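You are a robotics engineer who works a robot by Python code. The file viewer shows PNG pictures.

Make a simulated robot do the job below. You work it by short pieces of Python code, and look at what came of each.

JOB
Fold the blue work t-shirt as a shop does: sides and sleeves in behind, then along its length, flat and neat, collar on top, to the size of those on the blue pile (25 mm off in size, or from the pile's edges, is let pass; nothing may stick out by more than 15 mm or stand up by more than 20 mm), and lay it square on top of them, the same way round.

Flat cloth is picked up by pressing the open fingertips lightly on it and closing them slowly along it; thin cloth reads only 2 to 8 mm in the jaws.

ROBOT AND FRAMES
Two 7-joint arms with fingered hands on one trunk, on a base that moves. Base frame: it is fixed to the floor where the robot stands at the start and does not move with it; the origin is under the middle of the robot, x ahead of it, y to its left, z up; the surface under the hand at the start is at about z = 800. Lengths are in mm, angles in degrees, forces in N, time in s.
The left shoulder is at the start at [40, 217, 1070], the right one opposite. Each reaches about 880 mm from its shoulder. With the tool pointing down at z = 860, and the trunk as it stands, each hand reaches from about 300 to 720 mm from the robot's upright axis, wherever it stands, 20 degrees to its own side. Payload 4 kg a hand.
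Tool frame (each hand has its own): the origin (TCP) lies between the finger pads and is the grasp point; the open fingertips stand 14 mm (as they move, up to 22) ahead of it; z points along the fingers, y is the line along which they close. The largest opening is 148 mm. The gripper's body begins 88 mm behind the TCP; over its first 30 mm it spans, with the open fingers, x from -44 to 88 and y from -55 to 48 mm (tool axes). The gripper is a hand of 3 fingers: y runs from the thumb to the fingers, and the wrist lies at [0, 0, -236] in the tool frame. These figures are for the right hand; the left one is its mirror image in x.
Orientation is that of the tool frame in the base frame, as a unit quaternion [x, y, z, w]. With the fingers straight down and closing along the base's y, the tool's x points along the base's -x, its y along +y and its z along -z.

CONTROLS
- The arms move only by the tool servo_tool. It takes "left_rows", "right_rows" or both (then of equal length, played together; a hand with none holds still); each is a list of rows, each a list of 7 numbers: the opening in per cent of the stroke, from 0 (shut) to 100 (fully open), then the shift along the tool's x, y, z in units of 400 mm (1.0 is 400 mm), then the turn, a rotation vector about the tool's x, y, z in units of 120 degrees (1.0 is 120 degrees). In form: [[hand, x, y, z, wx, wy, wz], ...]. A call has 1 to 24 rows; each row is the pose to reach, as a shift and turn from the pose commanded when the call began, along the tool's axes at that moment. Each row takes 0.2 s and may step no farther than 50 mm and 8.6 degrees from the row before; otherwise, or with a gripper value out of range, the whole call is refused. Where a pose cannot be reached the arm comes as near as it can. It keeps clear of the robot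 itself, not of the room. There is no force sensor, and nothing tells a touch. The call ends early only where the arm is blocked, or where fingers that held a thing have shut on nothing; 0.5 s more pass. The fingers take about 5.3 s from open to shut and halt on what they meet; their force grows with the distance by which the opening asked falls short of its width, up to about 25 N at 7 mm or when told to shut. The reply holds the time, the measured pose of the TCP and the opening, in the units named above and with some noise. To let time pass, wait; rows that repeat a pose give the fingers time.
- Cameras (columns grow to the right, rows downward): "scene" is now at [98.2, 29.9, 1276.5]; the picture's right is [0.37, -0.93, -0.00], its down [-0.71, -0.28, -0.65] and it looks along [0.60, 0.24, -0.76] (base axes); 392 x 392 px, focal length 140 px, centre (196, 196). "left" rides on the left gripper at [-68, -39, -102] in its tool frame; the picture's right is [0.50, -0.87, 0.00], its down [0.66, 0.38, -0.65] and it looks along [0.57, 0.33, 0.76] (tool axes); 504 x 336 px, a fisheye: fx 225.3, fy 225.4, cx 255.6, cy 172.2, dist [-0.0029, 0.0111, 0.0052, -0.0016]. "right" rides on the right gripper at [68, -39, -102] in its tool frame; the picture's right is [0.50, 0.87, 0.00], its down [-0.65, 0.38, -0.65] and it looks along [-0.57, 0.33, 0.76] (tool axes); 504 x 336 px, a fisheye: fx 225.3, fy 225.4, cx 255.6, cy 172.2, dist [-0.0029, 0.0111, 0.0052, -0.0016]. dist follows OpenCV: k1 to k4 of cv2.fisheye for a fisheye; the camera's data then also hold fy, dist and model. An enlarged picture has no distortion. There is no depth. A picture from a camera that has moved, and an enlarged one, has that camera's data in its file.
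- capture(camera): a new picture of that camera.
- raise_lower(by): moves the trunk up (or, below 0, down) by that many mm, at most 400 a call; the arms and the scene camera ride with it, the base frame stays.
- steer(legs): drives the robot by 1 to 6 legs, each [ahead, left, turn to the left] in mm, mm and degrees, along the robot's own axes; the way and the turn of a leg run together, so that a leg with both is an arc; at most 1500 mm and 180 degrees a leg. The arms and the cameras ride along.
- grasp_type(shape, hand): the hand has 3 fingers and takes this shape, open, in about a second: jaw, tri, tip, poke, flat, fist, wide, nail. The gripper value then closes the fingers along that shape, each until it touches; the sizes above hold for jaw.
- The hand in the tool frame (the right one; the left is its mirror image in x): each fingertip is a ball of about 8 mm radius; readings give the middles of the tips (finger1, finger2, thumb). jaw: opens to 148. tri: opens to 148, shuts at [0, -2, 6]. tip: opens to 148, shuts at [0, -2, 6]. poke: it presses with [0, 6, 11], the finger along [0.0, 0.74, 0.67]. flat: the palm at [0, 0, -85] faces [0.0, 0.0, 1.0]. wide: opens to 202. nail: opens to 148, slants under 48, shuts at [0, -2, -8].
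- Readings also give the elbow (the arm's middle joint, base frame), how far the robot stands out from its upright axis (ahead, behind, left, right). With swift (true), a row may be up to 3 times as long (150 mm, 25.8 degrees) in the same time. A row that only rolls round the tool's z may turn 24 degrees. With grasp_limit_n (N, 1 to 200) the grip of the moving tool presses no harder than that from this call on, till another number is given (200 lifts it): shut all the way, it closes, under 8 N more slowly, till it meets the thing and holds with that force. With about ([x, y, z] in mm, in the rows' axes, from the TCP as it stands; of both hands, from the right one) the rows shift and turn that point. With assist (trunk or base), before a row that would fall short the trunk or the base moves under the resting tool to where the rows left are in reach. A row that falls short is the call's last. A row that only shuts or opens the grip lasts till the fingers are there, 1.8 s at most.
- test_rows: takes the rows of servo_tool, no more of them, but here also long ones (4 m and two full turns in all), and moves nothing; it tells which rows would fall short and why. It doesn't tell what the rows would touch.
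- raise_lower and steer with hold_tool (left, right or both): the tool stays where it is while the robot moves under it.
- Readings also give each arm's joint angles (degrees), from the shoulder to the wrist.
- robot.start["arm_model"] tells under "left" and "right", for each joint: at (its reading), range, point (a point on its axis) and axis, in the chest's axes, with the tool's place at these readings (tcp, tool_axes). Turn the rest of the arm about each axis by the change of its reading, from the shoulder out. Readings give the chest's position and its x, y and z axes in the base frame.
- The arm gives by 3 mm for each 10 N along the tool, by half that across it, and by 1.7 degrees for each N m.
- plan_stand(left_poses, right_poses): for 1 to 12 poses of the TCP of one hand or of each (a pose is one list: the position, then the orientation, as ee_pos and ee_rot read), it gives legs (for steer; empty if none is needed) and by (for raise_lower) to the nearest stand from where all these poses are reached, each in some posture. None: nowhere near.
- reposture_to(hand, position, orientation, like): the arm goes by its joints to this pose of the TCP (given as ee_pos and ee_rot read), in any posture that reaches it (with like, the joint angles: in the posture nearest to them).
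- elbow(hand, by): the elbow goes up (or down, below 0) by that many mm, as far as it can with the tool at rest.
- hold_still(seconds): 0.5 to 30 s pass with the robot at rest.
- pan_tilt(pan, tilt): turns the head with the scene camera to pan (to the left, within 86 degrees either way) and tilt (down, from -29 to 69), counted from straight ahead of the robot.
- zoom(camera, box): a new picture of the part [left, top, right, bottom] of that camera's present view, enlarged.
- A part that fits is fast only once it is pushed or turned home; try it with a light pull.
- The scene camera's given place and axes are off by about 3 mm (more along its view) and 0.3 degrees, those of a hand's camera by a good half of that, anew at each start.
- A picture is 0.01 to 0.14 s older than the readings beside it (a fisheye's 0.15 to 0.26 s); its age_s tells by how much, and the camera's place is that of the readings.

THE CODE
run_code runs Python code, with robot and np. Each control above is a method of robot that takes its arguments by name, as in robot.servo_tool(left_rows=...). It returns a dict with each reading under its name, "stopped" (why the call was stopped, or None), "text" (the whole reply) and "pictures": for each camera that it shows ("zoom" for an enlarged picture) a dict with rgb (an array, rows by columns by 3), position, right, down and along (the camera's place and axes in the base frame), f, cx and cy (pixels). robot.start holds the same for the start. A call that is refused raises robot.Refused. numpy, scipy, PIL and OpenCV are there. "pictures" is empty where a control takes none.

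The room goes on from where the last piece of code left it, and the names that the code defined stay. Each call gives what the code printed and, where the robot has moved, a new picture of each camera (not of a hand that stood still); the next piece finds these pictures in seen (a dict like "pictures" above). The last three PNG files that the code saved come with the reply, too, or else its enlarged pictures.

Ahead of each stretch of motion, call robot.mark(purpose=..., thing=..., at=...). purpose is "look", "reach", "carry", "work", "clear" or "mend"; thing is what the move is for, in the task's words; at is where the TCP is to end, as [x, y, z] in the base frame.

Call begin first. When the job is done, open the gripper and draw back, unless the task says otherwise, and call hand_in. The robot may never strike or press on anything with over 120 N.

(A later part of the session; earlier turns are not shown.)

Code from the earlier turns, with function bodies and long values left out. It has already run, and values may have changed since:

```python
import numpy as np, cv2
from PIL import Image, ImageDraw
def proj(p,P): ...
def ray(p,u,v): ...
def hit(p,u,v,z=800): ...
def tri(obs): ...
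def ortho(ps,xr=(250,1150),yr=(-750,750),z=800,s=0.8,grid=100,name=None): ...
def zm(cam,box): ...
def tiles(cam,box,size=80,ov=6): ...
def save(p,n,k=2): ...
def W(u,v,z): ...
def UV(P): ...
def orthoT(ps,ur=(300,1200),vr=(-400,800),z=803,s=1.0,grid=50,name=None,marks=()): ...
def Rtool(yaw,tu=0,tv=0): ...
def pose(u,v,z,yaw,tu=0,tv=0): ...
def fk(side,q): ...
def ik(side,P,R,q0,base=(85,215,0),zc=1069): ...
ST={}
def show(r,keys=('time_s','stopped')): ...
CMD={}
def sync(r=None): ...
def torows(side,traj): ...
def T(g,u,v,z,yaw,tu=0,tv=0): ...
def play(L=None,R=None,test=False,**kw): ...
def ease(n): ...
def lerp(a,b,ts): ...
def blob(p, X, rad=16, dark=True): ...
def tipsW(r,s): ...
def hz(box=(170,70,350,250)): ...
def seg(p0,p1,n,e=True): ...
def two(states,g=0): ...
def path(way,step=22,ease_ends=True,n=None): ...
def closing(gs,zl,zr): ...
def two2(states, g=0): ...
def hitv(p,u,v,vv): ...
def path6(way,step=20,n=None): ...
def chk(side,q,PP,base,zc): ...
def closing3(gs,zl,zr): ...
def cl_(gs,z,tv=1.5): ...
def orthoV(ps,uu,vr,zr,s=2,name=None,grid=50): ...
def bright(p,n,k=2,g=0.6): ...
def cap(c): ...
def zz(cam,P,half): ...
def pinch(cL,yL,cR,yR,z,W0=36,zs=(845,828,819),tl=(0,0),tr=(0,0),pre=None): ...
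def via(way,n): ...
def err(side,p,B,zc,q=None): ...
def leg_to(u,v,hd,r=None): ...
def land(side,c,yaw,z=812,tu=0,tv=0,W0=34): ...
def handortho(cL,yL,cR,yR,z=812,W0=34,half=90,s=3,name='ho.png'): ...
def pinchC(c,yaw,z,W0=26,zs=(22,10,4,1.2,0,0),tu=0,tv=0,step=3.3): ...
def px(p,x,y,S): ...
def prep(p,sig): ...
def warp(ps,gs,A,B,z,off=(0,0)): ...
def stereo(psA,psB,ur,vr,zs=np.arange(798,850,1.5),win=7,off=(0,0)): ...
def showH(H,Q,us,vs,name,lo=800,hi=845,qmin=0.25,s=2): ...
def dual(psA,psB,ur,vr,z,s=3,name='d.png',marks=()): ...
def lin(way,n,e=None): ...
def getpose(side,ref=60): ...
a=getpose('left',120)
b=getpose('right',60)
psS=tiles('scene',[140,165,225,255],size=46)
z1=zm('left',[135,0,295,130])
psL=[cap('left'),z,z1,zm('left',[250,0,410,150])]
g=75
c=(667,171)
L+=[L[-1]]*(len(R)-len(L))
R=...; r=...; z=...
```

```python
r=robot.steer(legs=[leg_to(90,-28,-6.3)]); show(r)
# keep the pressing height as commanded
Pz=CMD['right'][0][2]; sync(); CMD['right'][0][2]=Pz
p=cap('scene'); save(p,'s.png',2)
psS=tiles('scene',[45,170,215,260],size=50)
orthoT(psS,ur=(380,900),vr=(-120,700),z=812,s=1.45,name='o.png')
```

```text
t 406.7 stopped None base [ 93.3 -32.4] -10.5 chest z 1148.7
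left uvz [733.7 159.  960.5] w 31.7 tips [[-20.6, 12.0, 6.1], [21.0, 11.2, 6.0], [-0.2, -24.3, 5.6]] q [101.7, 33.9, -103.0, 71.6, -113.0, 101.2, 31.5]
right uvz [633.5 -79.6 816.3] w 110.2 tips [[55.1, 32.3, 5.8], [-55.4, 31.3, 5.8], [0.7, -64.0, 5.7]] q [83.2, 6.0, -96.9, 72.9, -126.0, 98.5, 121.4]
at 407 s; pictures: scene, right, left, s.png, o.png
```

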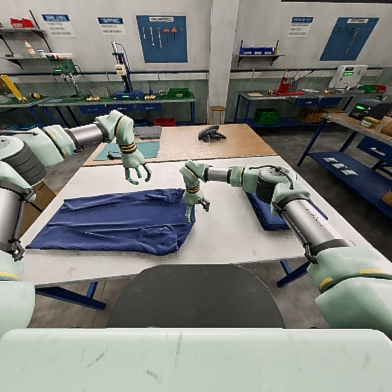

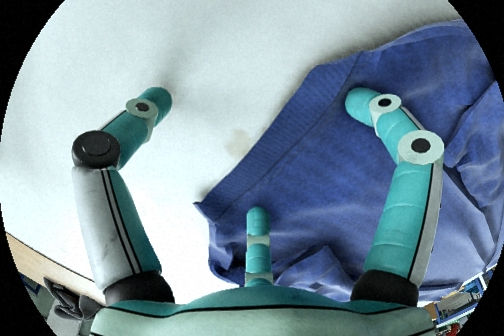

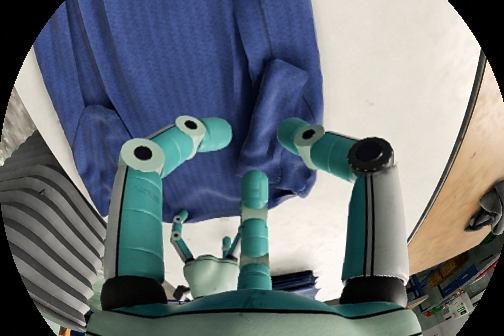

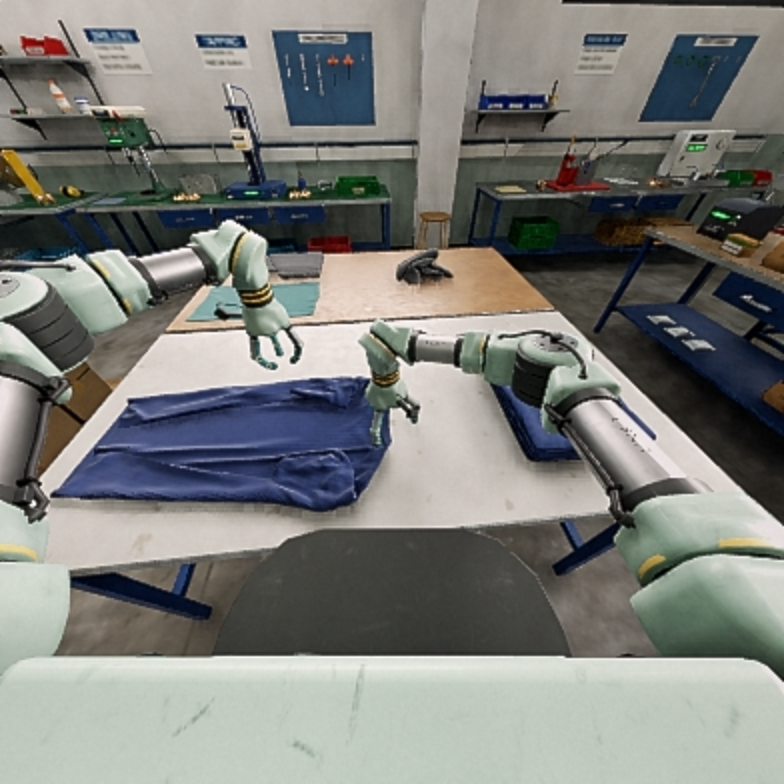

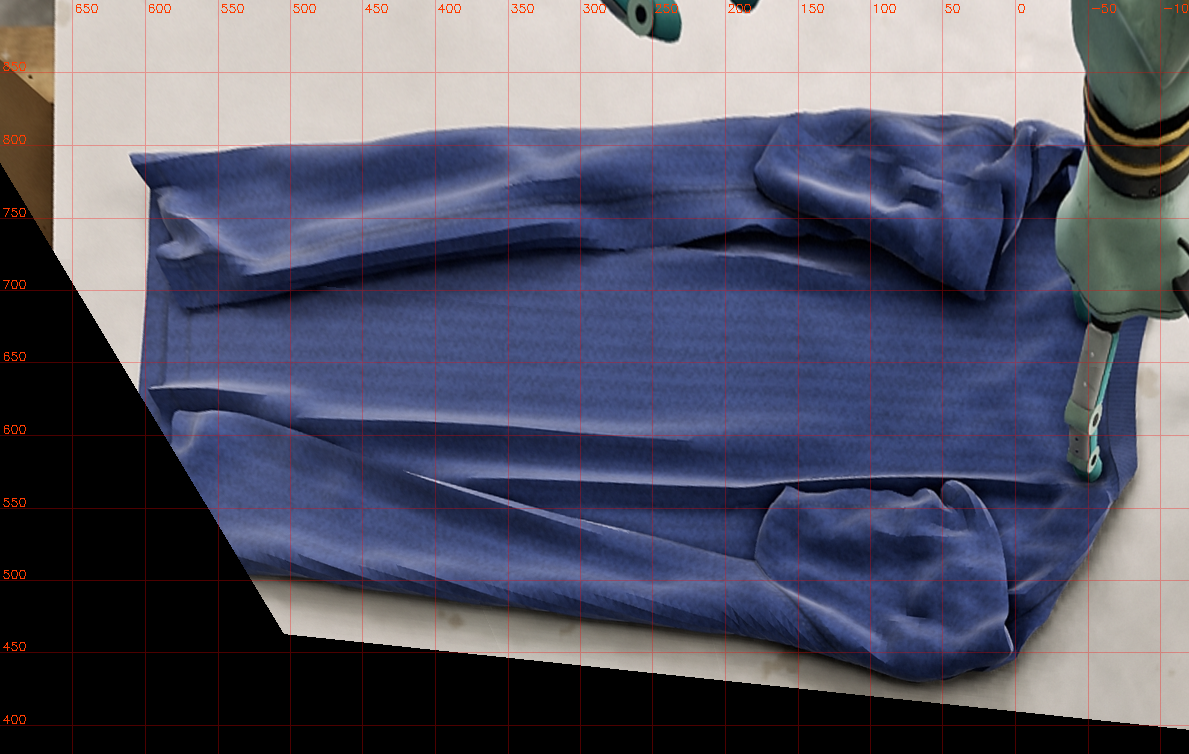

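```python
psS=tiles('scene',[140,180,195,215],size=36)
psL=[cap('left'),zm('left',[225,45,335,155]),zm('left',[225,105,335,215])]
dual(psS,psL,(670,850),(-80,190),822,s=2.8,name='d.png')
z=zm('left',[215,90,335,210]); save(z,'z.png',2)
```

```text
at 407 s; pictures: d.png, z.png
```

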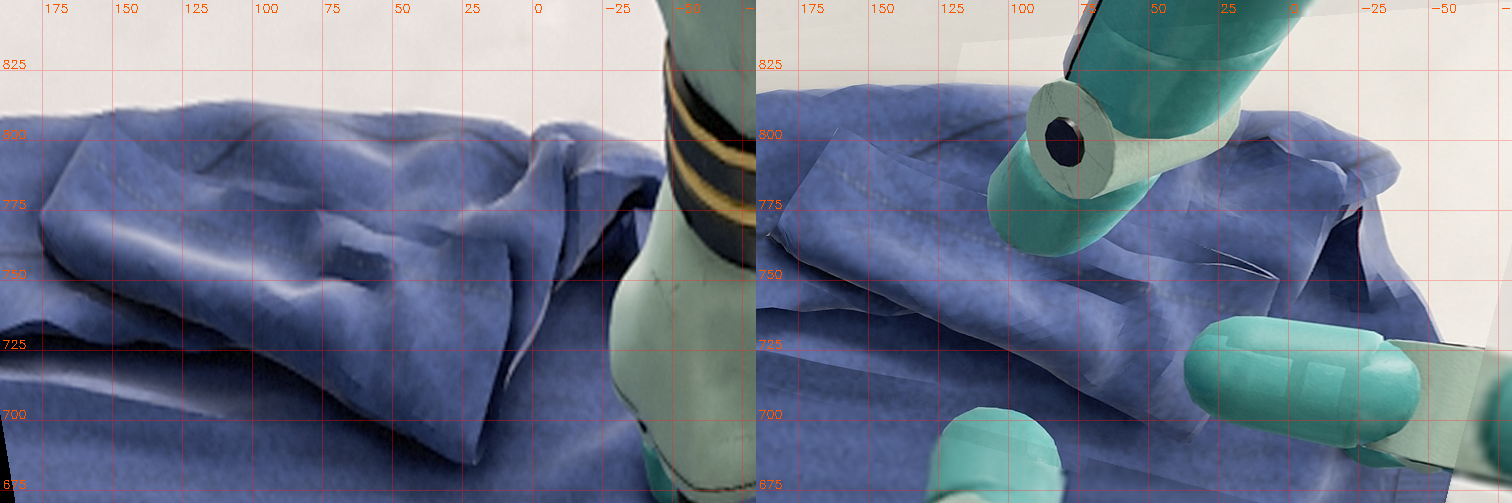

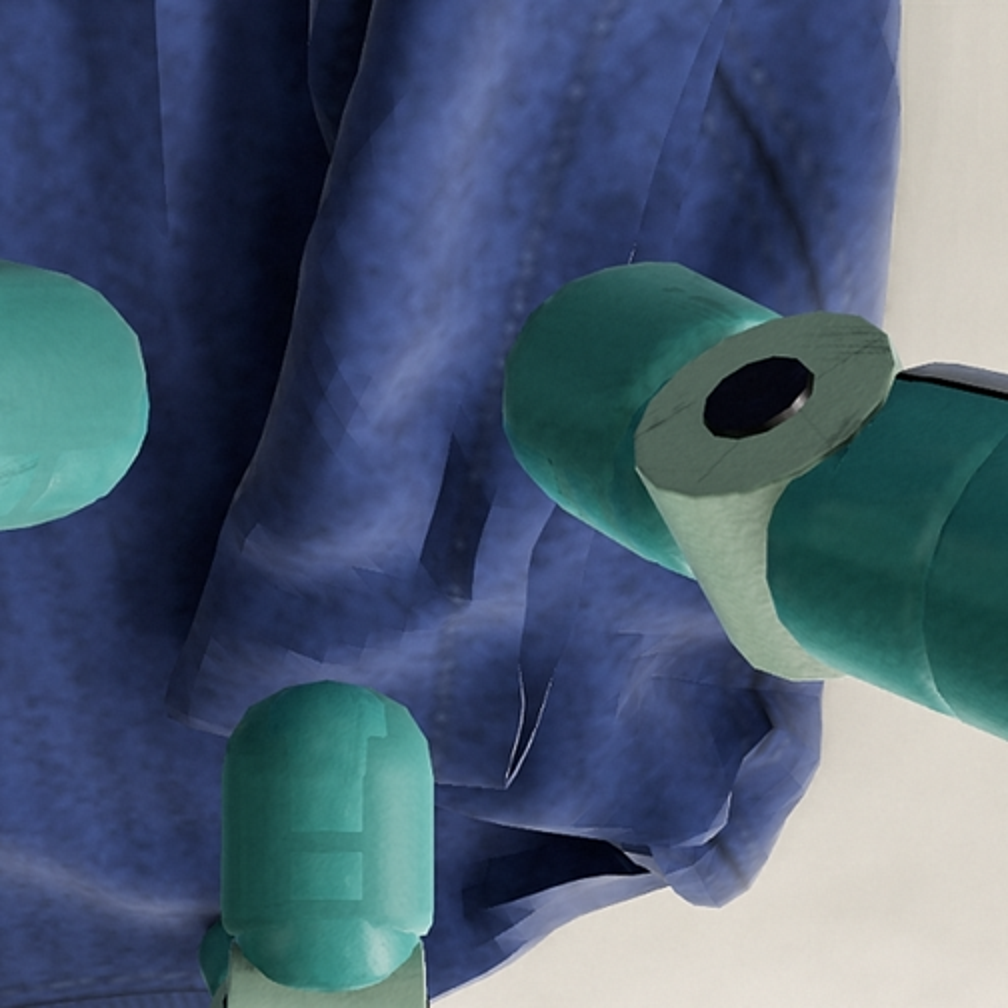

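```python
robot.mark(purpose="reach", thing="tip of the far sleeve", at=[float(x) for x in W(740,29,829)])
a=getpose('left',120); cL=(740,29)
L=via([[22]+a,[22,745,75,915,138,2,-1],[22,cL[0],cL[1],868,149,0,0]],10)
r=play(L+pinchC(cL,149,829,W0=22,zs=(22,10,3,0,0)),None,test=True)
if 'every row' in r['text']:
    r=play(L,None)
    handortho(cL,149,None,0,z=829,W0=22,half=90,s=4)
    z=zm('scene',[155,155,215,215]); save(z,'z.png',2)
```

```text
every row is in reach
left fingertips at the last pose, as now bent (base frame): [[716.0, -30.0, 823.0], [750.0, -54.0, 823.0], [754.0, -13.0, 823.0]]
t 409.1 stopped None base [ 93.3 -32.3] -10.5 chest z 1148.7
left uvz [740.4  28.2 867.9] w 31.7 tips [[-20.6, 12.0, 6.1], [21.0, 11.2, 6.0], [-0.2, -24.3, 5.6]] q [89.4, 15.0, -98.5, 55.2, -116.2, 98.9, 74.7]
right uvz [633.7 -79.6 816.6] w 111.3 tips [[55.1, 32.3, 5.8], [-55.4, 31.3, 5.8], [0.7, -64.0, 5.7]] q [83.2, 6.0, -96.9, 73.1, -126.0, 98.5, 121.5]
TEXT ["left joints allow a turn about the tool's z of: [240.0, -110.0]"]
at 409 s; pictures: scene, left, ho.png, z.png
```

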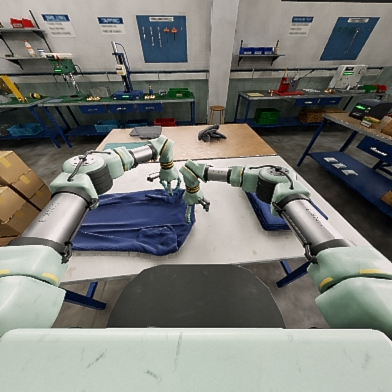

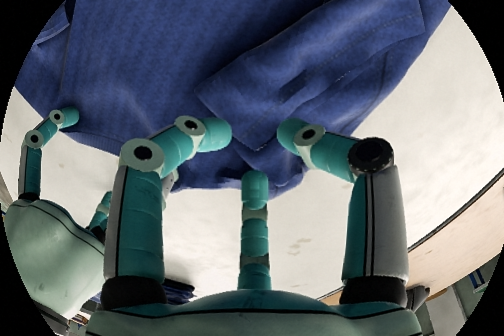

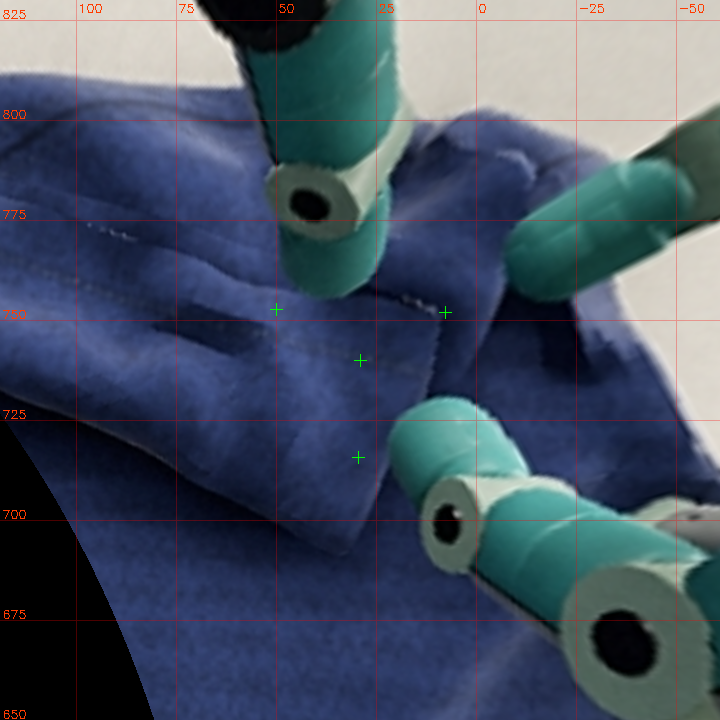

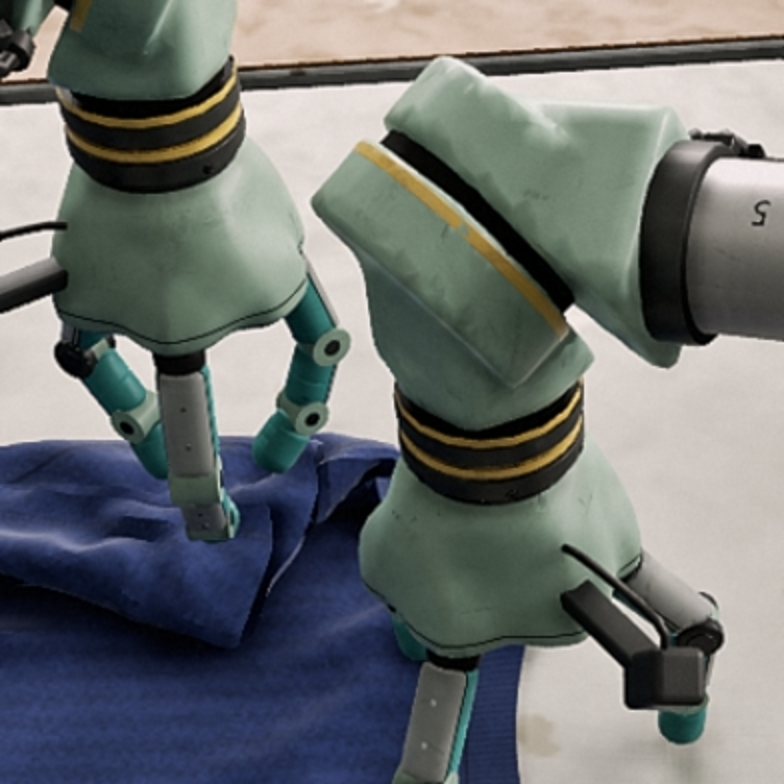

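```python
cL=(736,36)
L=[T(22,738,32,857,149)]+pinchC(cL,149,827.5,W0=22,zs=(16,7,2,0,0))
r=play(L,None)
robot.mark(purpose="mend", thing="far sleeve: pull its shoulder straight", at=[float(x) for x in W(830,70,1040)])
L=via([[0,cL[0],cL[1],827.5,149,0,0],[0,cL[0]+3,cL[1]+2,860,149,0,0],[0,750,45,905,149,3,0]],7)
r=play(L,None)
z=zm('scene',[135,150,215,230]); save(z,'z.png',2)
z=zm('right',[180,170,400,336]); save(z,'z2.png',2)
```

```text
t 412.5 stopped None base [ 93.3 -32.3] -10.5 chest z 1148.7
left uvz [736.6  35.4 827.3] w 16.6 tips [[-4.4, 4.6, 1.0], [5.3, 4.5, 0.3], [-0.9, -10.5, 3.4]] q [85.4, 15.9, -98.3, 55.7, -117.2, 94.9, 76.5]
right uvz [633.8 -79.8 816.8] w 111.8 tips [[55.1, 32.3, 5.8], [-55.0, 30.8, 5.8], [0.7, -64.0, 5.7]] q [83.2, 6.0, -96.9, 73.0, -126.0, 98.5, 121.5]
TEXT ["left joints allow a turn about the tool's z of: [250.0, -100.0]"]
t 414.5 stopped None base [ 93.3 -32.3] -10.5 chest z 1148.6
left uvz [750.1  44.  905. ] w 16.6 tips [[-4.4, 4.6, 1.0], [5.3, 4.5, 0.3], [-0.9, -10.5, 3.4]] q [93.2, 17.8, -98.6, 58.7, -116.5, 99.6, 74.9]
right uvz [633.8 -79.9 816.5] w 110.0 tips [[55.4, 31.9, 5.3], [-55.0, 30.8, 5.8], [0.7, -64.0, 5.7]] q [83.2, 6.0, -96.9, 73.1, -126.0, 98.5, 121.5]
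TEXT ["left joints allow a turn about the tool's z of: [240.0, -110.0]"]
at 415 s; pictures: scene, left, z.png, z2.png
```

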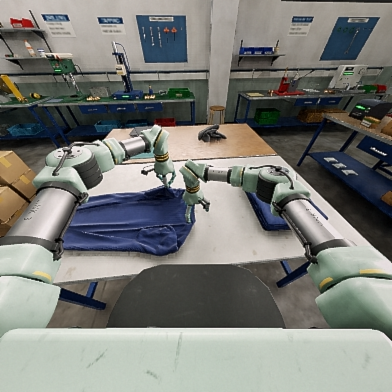

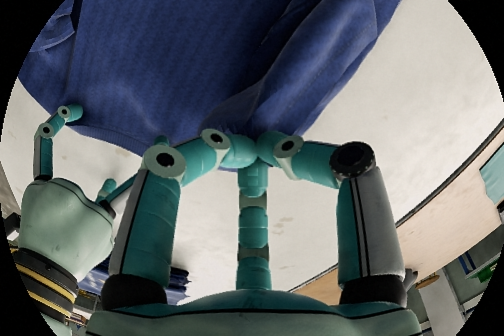

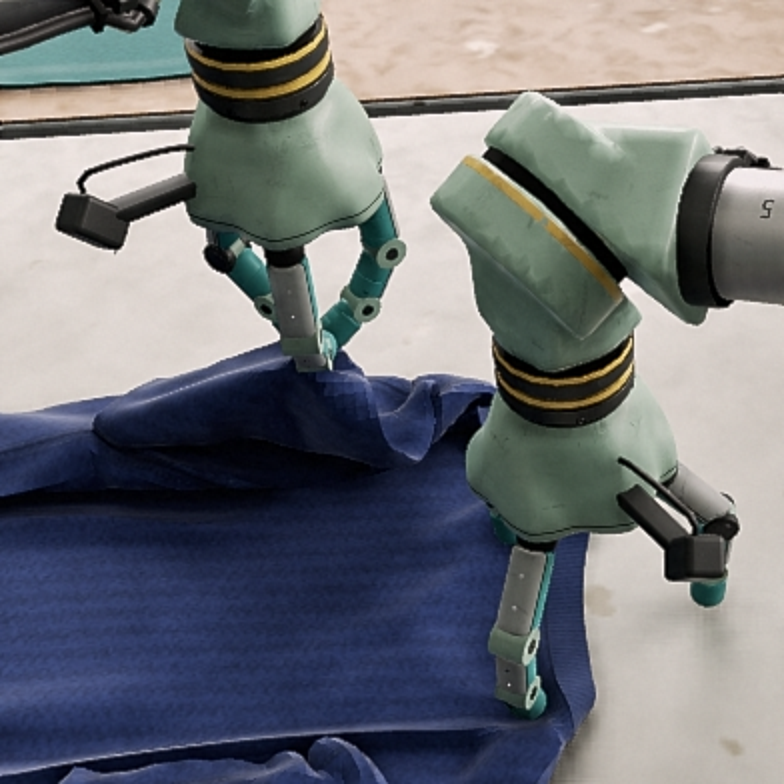

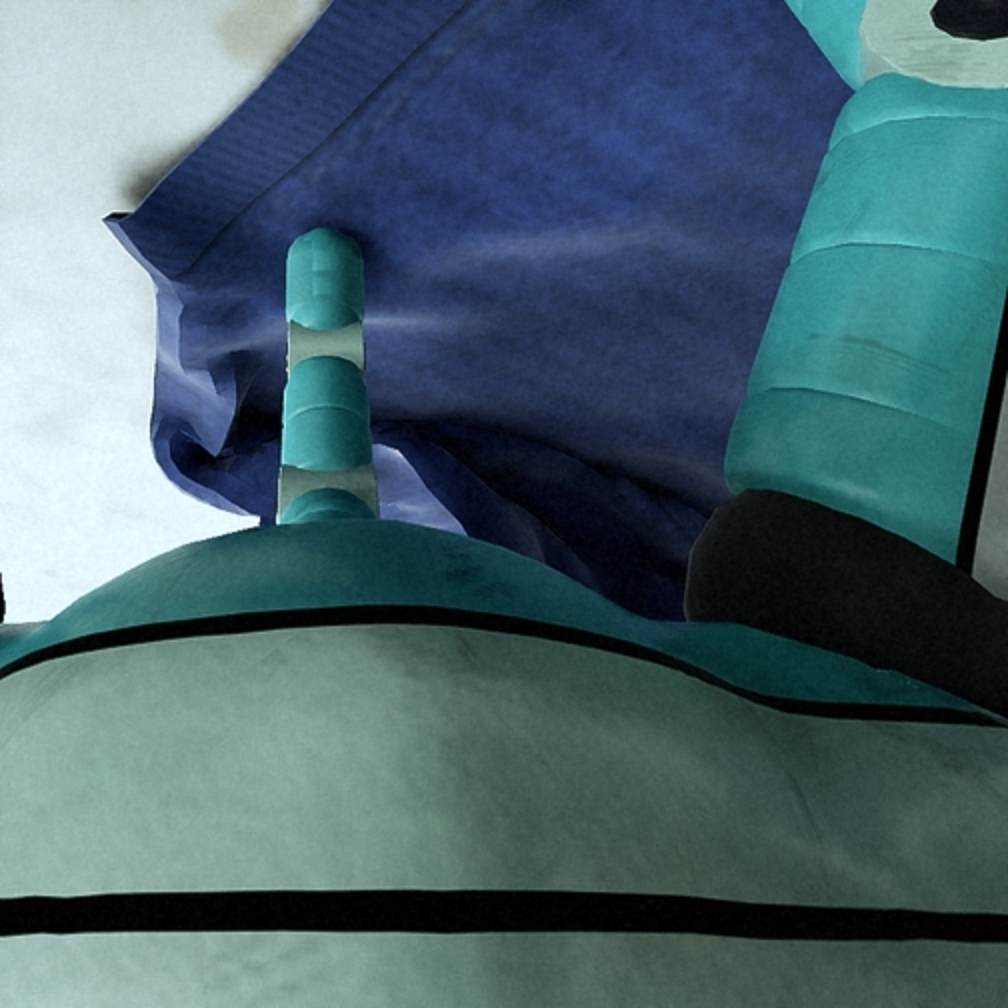

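```python
a=getpose('left',120)
L=via([[0]+a,[0,790,55,960,149,14,0],[0,832,60,1005,149,26,0]],9)
r=play(L,None)
z=zm('scene',[125,125,215,215]); save(z,'z.png',2)
z=zm('right',[160,170,380,336]); save(z,'z2.png',2)
z=zm('left',[110,0,400,290]); save(z,'z3.png',2)
```

```text
t 417.1 stopped None base [ 93.3 -32.3] -10.5 chest z 1148.6
left uvz [ 832.1   59.4 1005.5] w 16.6 tips [[-4.4, 4.6, 1.0], [5.3, 4.5, 0.3], [-0.9, -10.5, 3.4]] q [100.0, 20.7, -96.3, 62.0, -126.1, 88.4, 82.6]
right uvz [633.8 -79.8 816.7] w 110.5 tips [[55.4, 31.9, 5.3], [-54.8, 31.5, 6.6], [0.7, -64.0, 5.7]] q [83.2, 6.0, -96.9, 73.1, -126.0, 98.5, 121.5]
TEXT ["left joints allow a turn about the tool's z of: [260.0, -110.0]"]
at 418 s; pictures: scene, left, z.png, z2.png, z3.png
```

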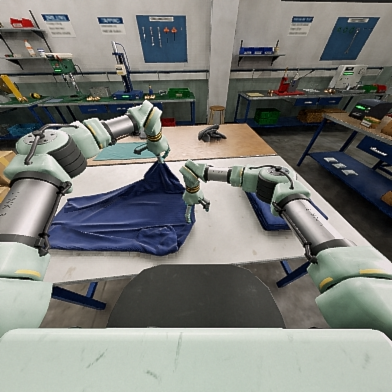

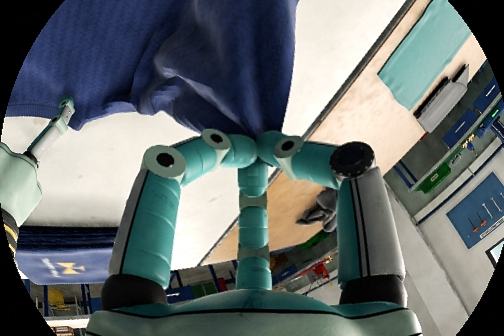

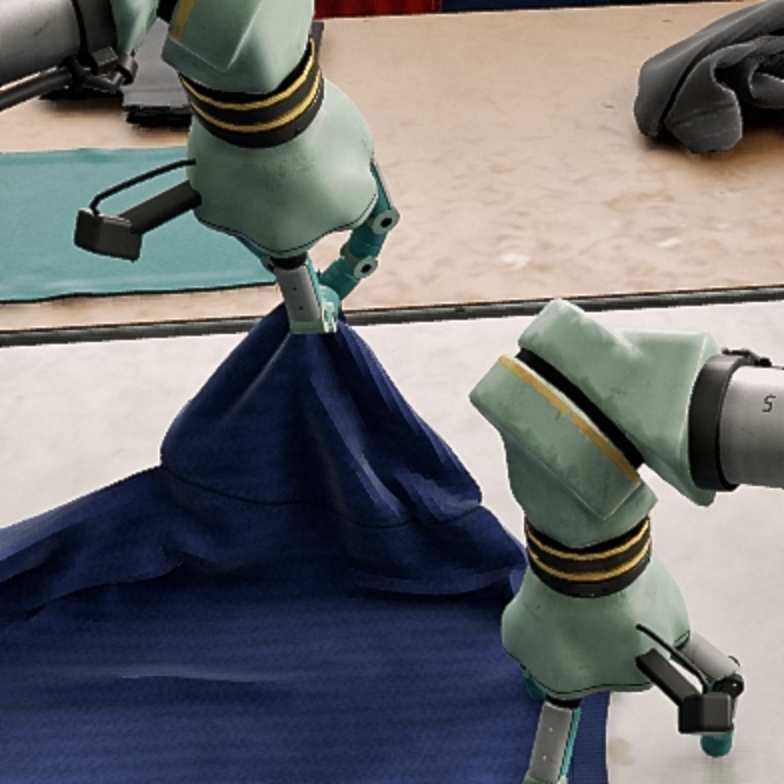

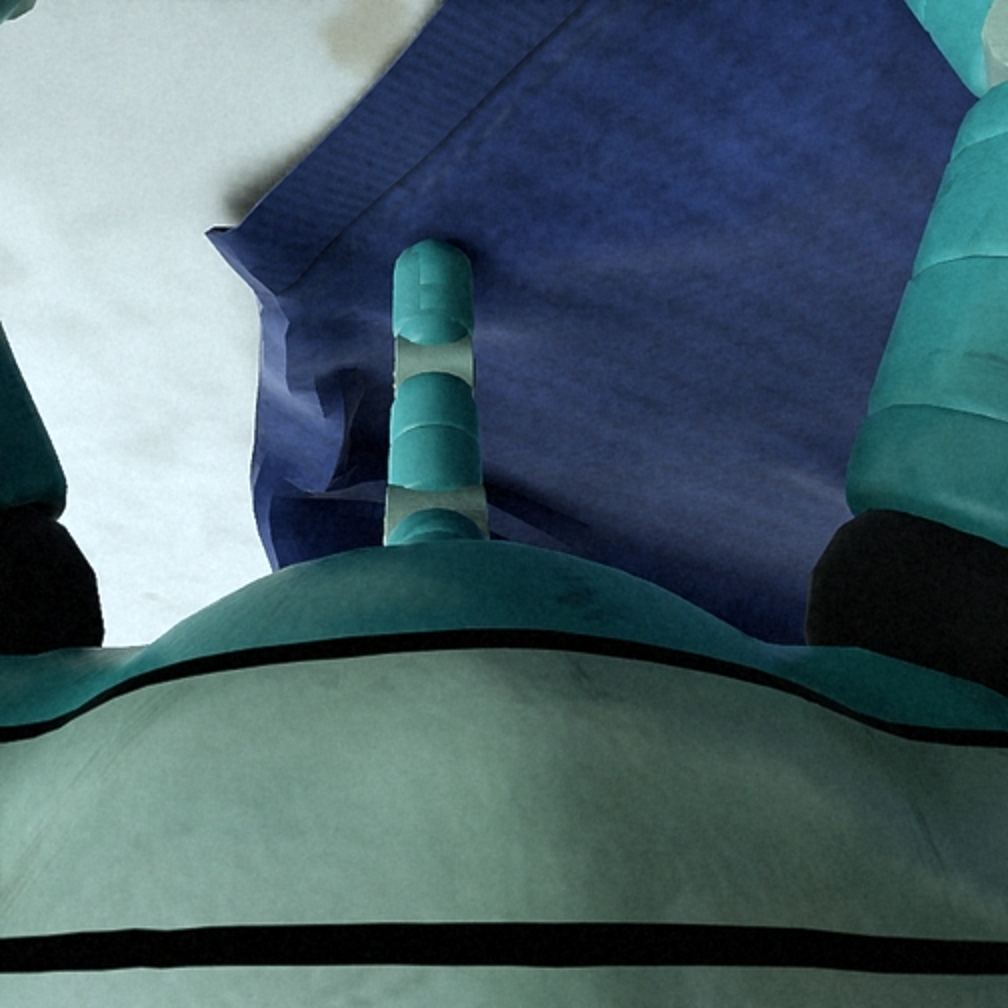

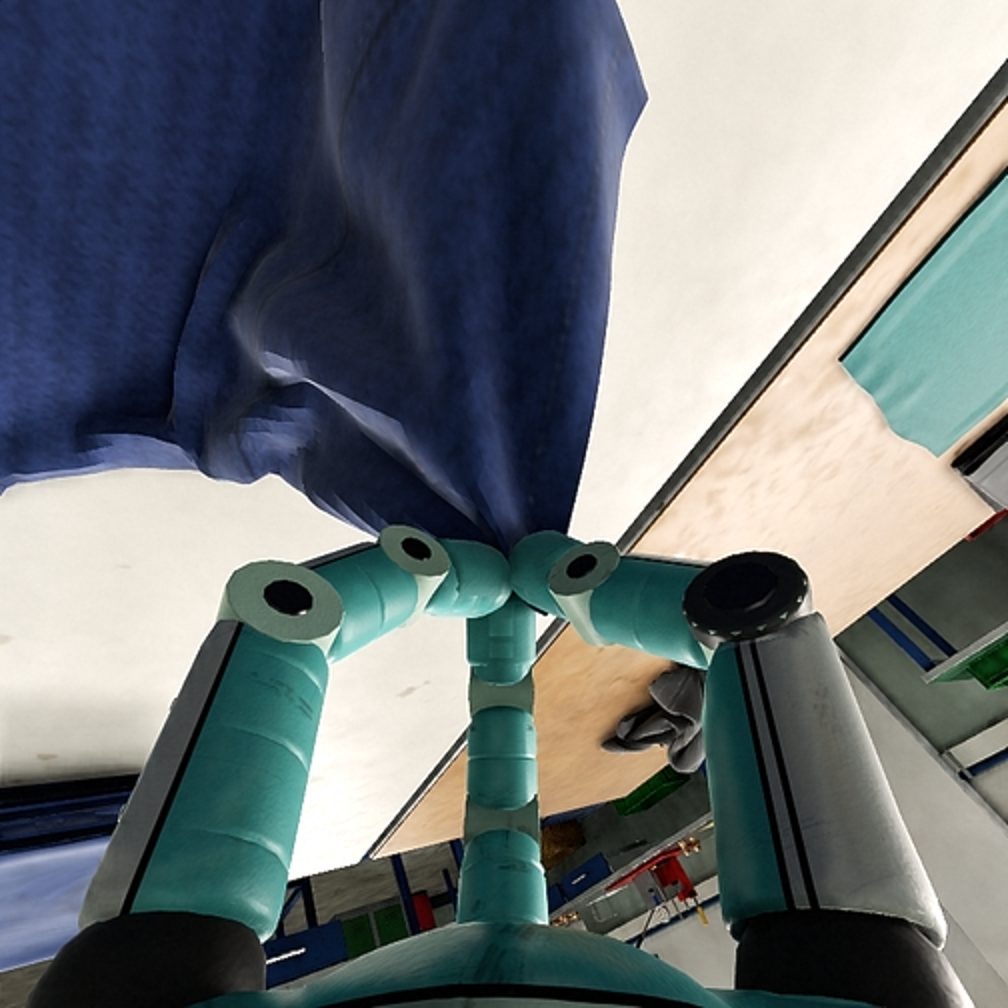

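```python
a=getpose('left',120)
L=via([[0]+a,[0,888,62,1038,149,40,0]],6)
r=play(L,None,test=True)
if 'every row' in r['text']:
    r=play(L,None)
    z=zm('scene',[125,120,215,210]); save(z,'z.png',2)
    z=zm('right',[160,170,380,336]); save(z,'z2.png',2)
    z=zm('left',[60,0,350,290]); save(z,'z3.png',2)
```

```text
every row is in reach
left fingertips at the last pose, as now bent (base frame): [[886.0, -12.0, 1033.0], [892.0, -18.0, 1039.0], [897.0, -4.0, 1039.0]]
t 419.2 stopped None base [ 93.3 -32.3] -10.5 chest z 1148.6
left uvz [ 888.1   61.2 1037.6] w 16.6 tips [[-4.4, 4.6, 1.0], [5.3, 4.5, 0.3], [-0.9, -10.5, 3.4]] q [99.2, 19.6, -94.9, 59.0, -134.1, 77.5, 88.5]
right uvz [633.9 -80.  816.5] w 110.0 tips [[55.4, 31.9, 5.3], [-55.7, 32.2, 6.8], [0.7, -64.0, 5.7]] q [83.2, 6.0, -96.9, 73.1, -126.0, 98.5, 121.5]
TEXT ["left joints allow a turn about the tool's z of: [270.0, -100.0]"]
at 420 s; pictures: scene, left, z.png, z2.png, z3.png
```

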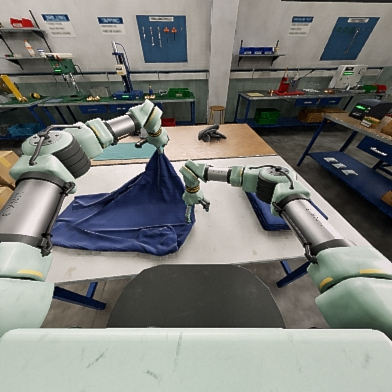

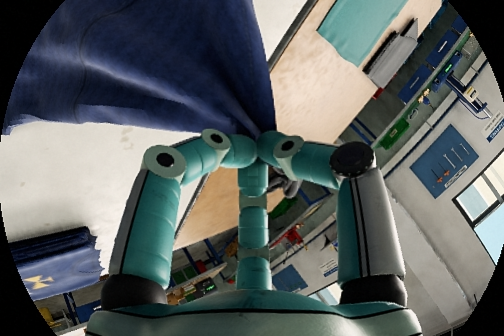

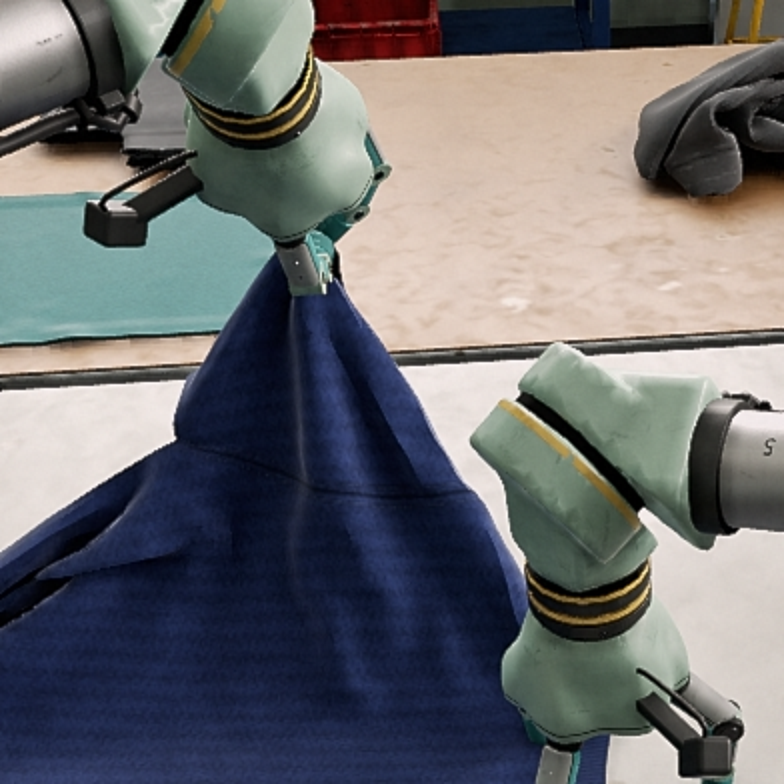

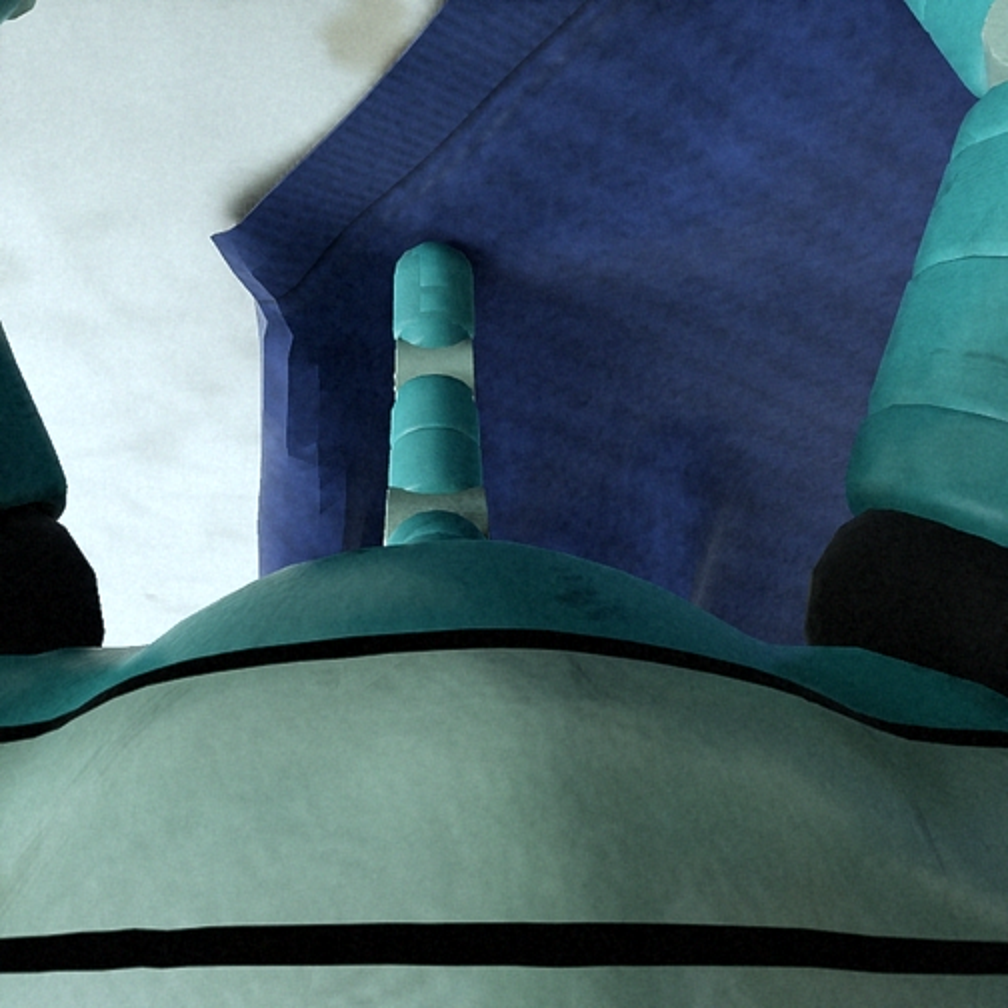

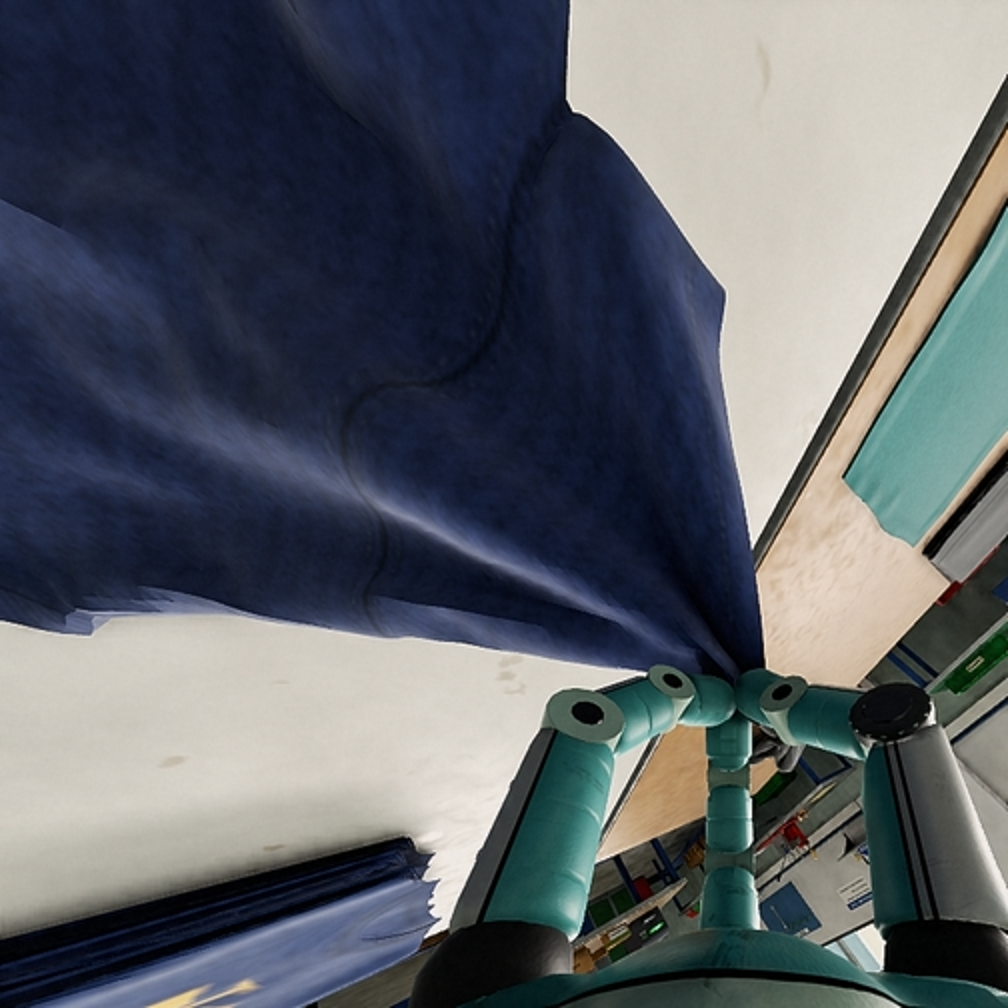

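```python
import inspect
p=cap('scene'); save(p,'s.png',3)
ps=tiles('scene',[40,60,330,260],100)
orthoT(ps,ur=(380,1000),vr=(-250,700),z=812,s=1.3,name='o.png')
a=cap('left'); b=cap('right')
Image.fromarray(np.concatenate([a['rgb'],b['rgb']],0)).resize((1008,1344),Image.BICUBIC).save('h.png')
print(getpose('left',150),getpose('right',0))
show(ST['r'])
```

```text
[np.float64(888.0), np.float64(62.0), np.float64(1038.0), np.float64(148.99999993513282), np.float64(40.00000000609091), np.float64(-7.034914649200943e-08)] [np.float64(633.5490353548524), np.float64(-79.55545110761382), np.float64(814.4), np.float64(0.3360284551991981), np.float64(0.4291447755448909), np.float64(-1.9314255321822924)]
t 419.2 stopped None base [ 93.3 -32.3] -10.5 chest z 1148.6
left uvz [ 888.1   61.2 1037.6] w 16.6 tips [[-4.4, 4.6, 1.0], [5.3, 4.5, 0.3], [-0.9, -10.5, 3.4]] q [99.2, 19.6, -94.9, 59.0, -134.1, 77.5, 88.5]
right uvz [633.9 -80.  816.5] w 110.0 tips [[55.4, 31.9, 5.3], [-55.7, 32.2, 6.8], [0.7, -64.0, 5.7]] q [83.2, 6.0, -96.9, 73.1, -126.0, 98.5, 121.5]
at 420 s; pictures: s.png, o.png, h.png
```

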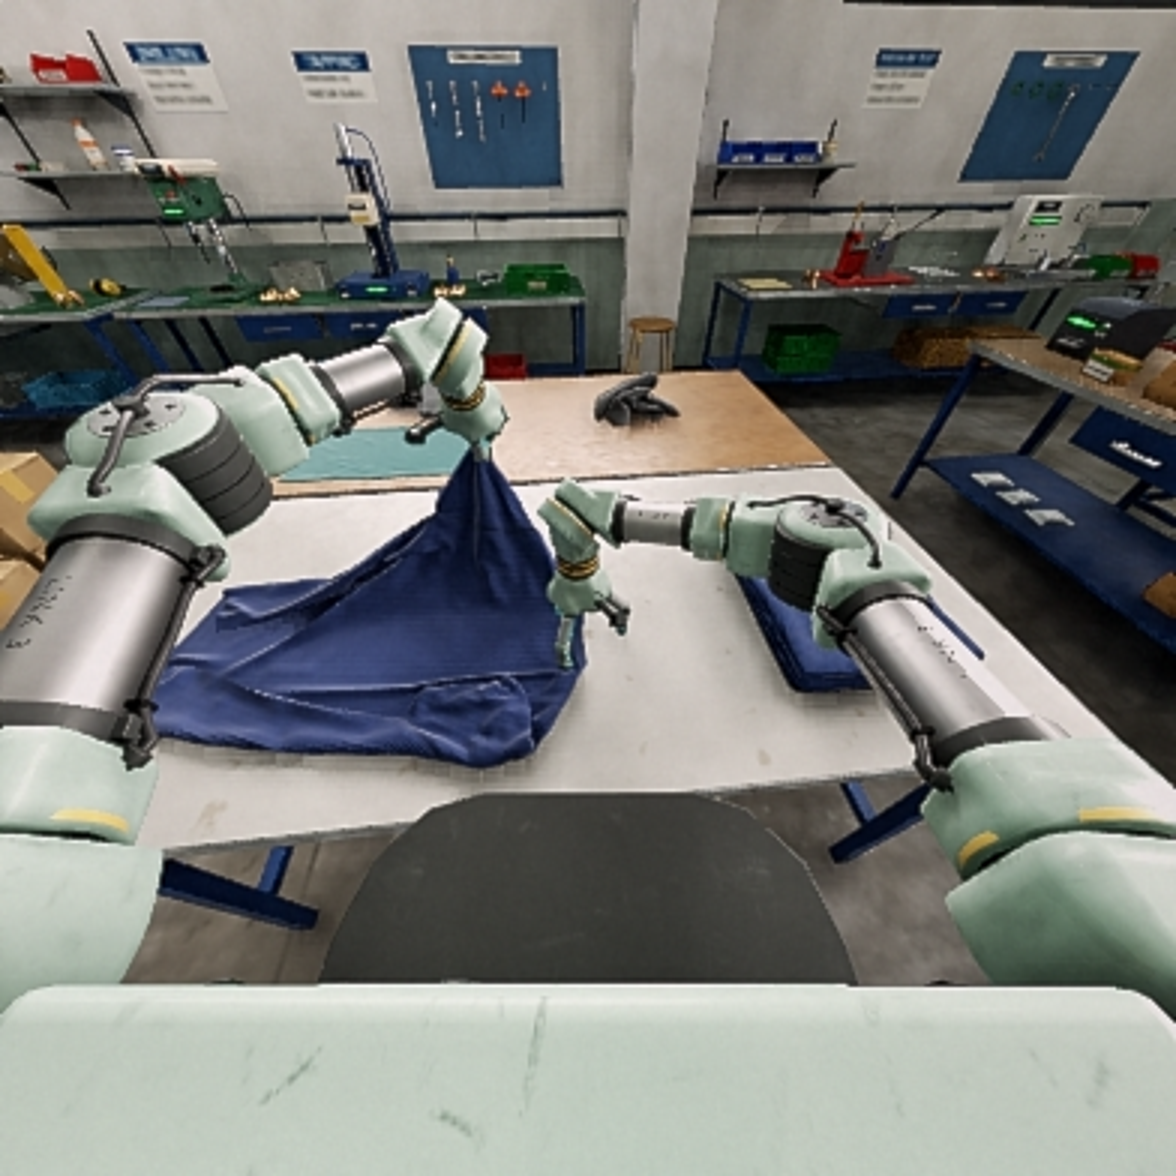

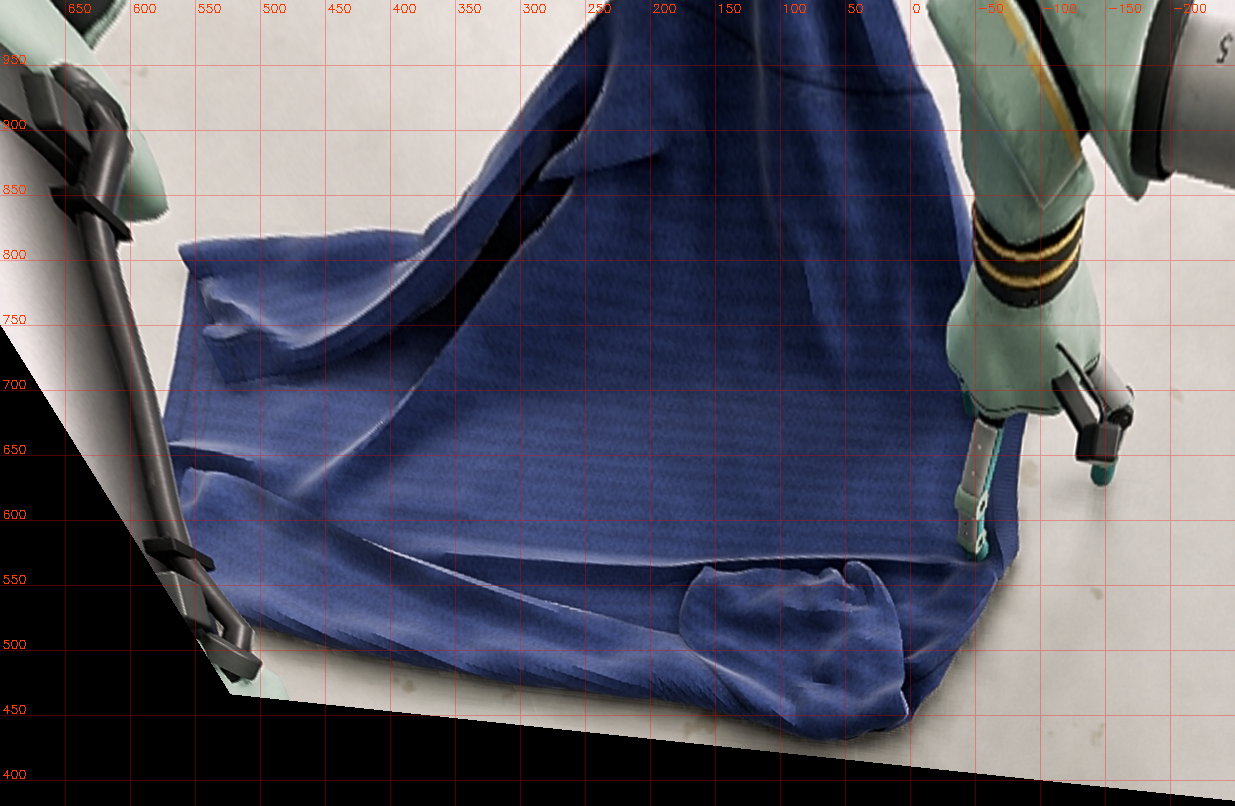

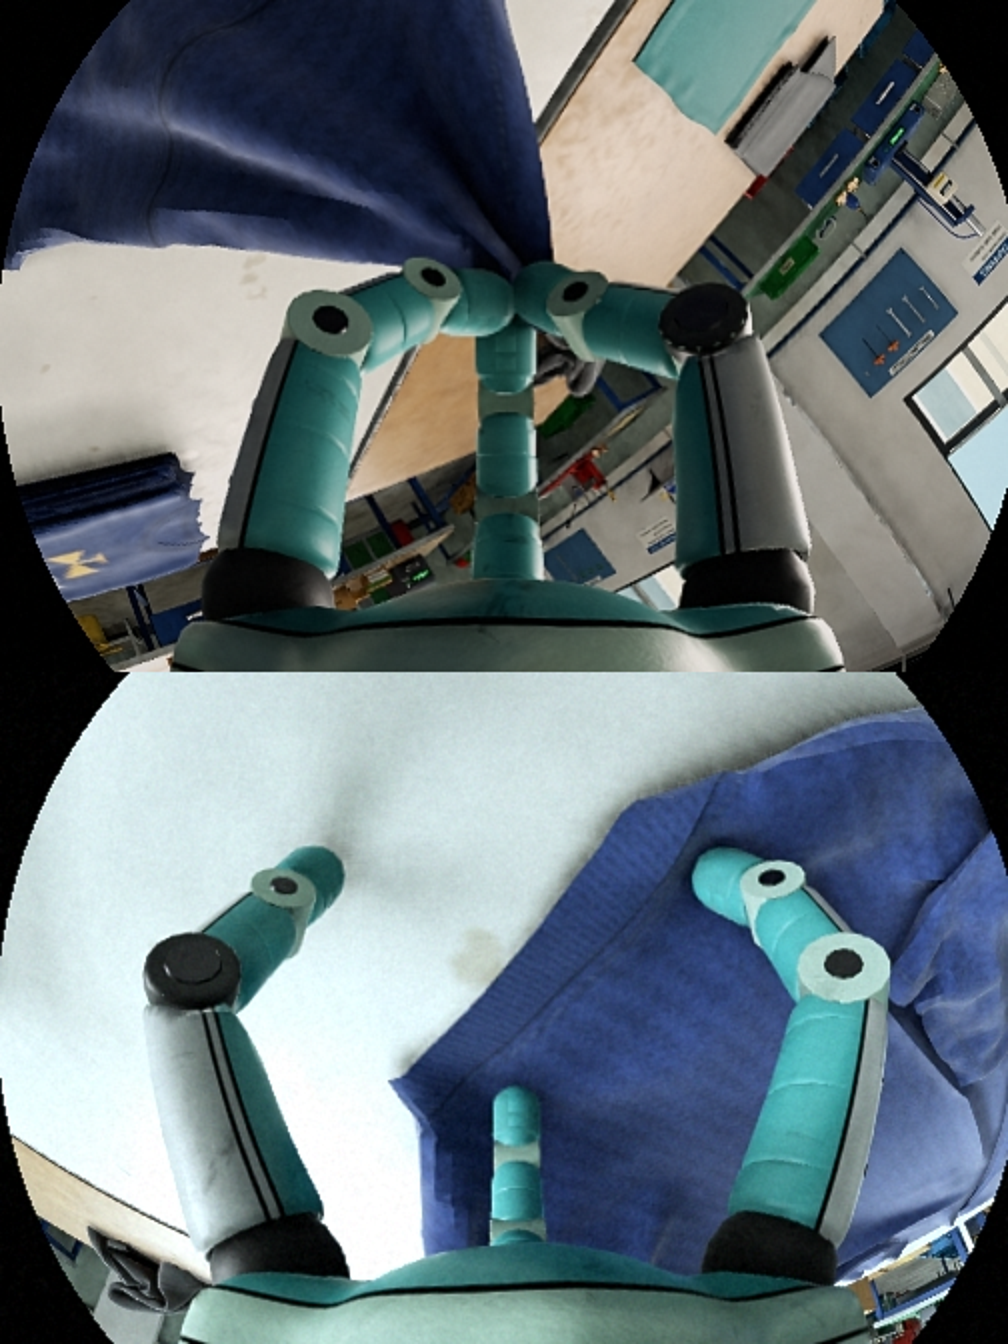

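```python
way=[[0,888,62,1038,149,40,0],[0,835,62,1036,149,30,-3],[0,775,63,1020,149,18,-6],[0,715,64,975,149,8,-9]]
L=via(way,12)
r=play(L,None,test=True)
if 'every row' in r['text']:
    robot.mark(purpose="work",thing="far sleeve: fold it in over the back",at=[float(x) for x in W(582,68,826)])
    r=play(L,None)
    ps=tiles('scene',[40,60,330,260],100)
    orthoT(ps,ur=(380,1000),vr=(-250,700),z=812,s=1.3,name='o.png')
    a=cap('left'); b=cap('right')
    Image.fromarray(np.concatenate([a['rgb'],b['rgb']],0)).resize((1008,1344),Image.BICUBIC).save('h.png')
```

```text
every row is in reach
left fingertips at the last pose, as now bent (base frame): [[712.0, 4.0, 973.0], [720.0, -2.0, 975.0], [724.0, 12.0, 971.0]]
t 422.9 stopped None base [ 93.3 -32.3] -10.5 chest z 1148.7
left uvz [715.2  63.5 974.8] w 16.6 tips [[-4.4, 4.6, 1.0], [5.3, 4.5, 0.3], [-0.9, -10.5, 3.4]] q [97.8, 31.9, -92.3, 81.4, -115.3, 97.0, 85.7]
right uvz [634.  -79.8 816.8] w 110.8 tips [[55.4, 31.9, 5.3], [-55.7, 32.2, 6.8], [0.7, -64.0, 5.7]] q [83.2, 6.0, -96.9, 73.0, -126.0, 98.5, 121.5]
TEXT ["left joints allow a turn about the tool's z of: [260.0, -110.0]"]
at 423 s; pictures: scene, left, o.png, h.png
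```

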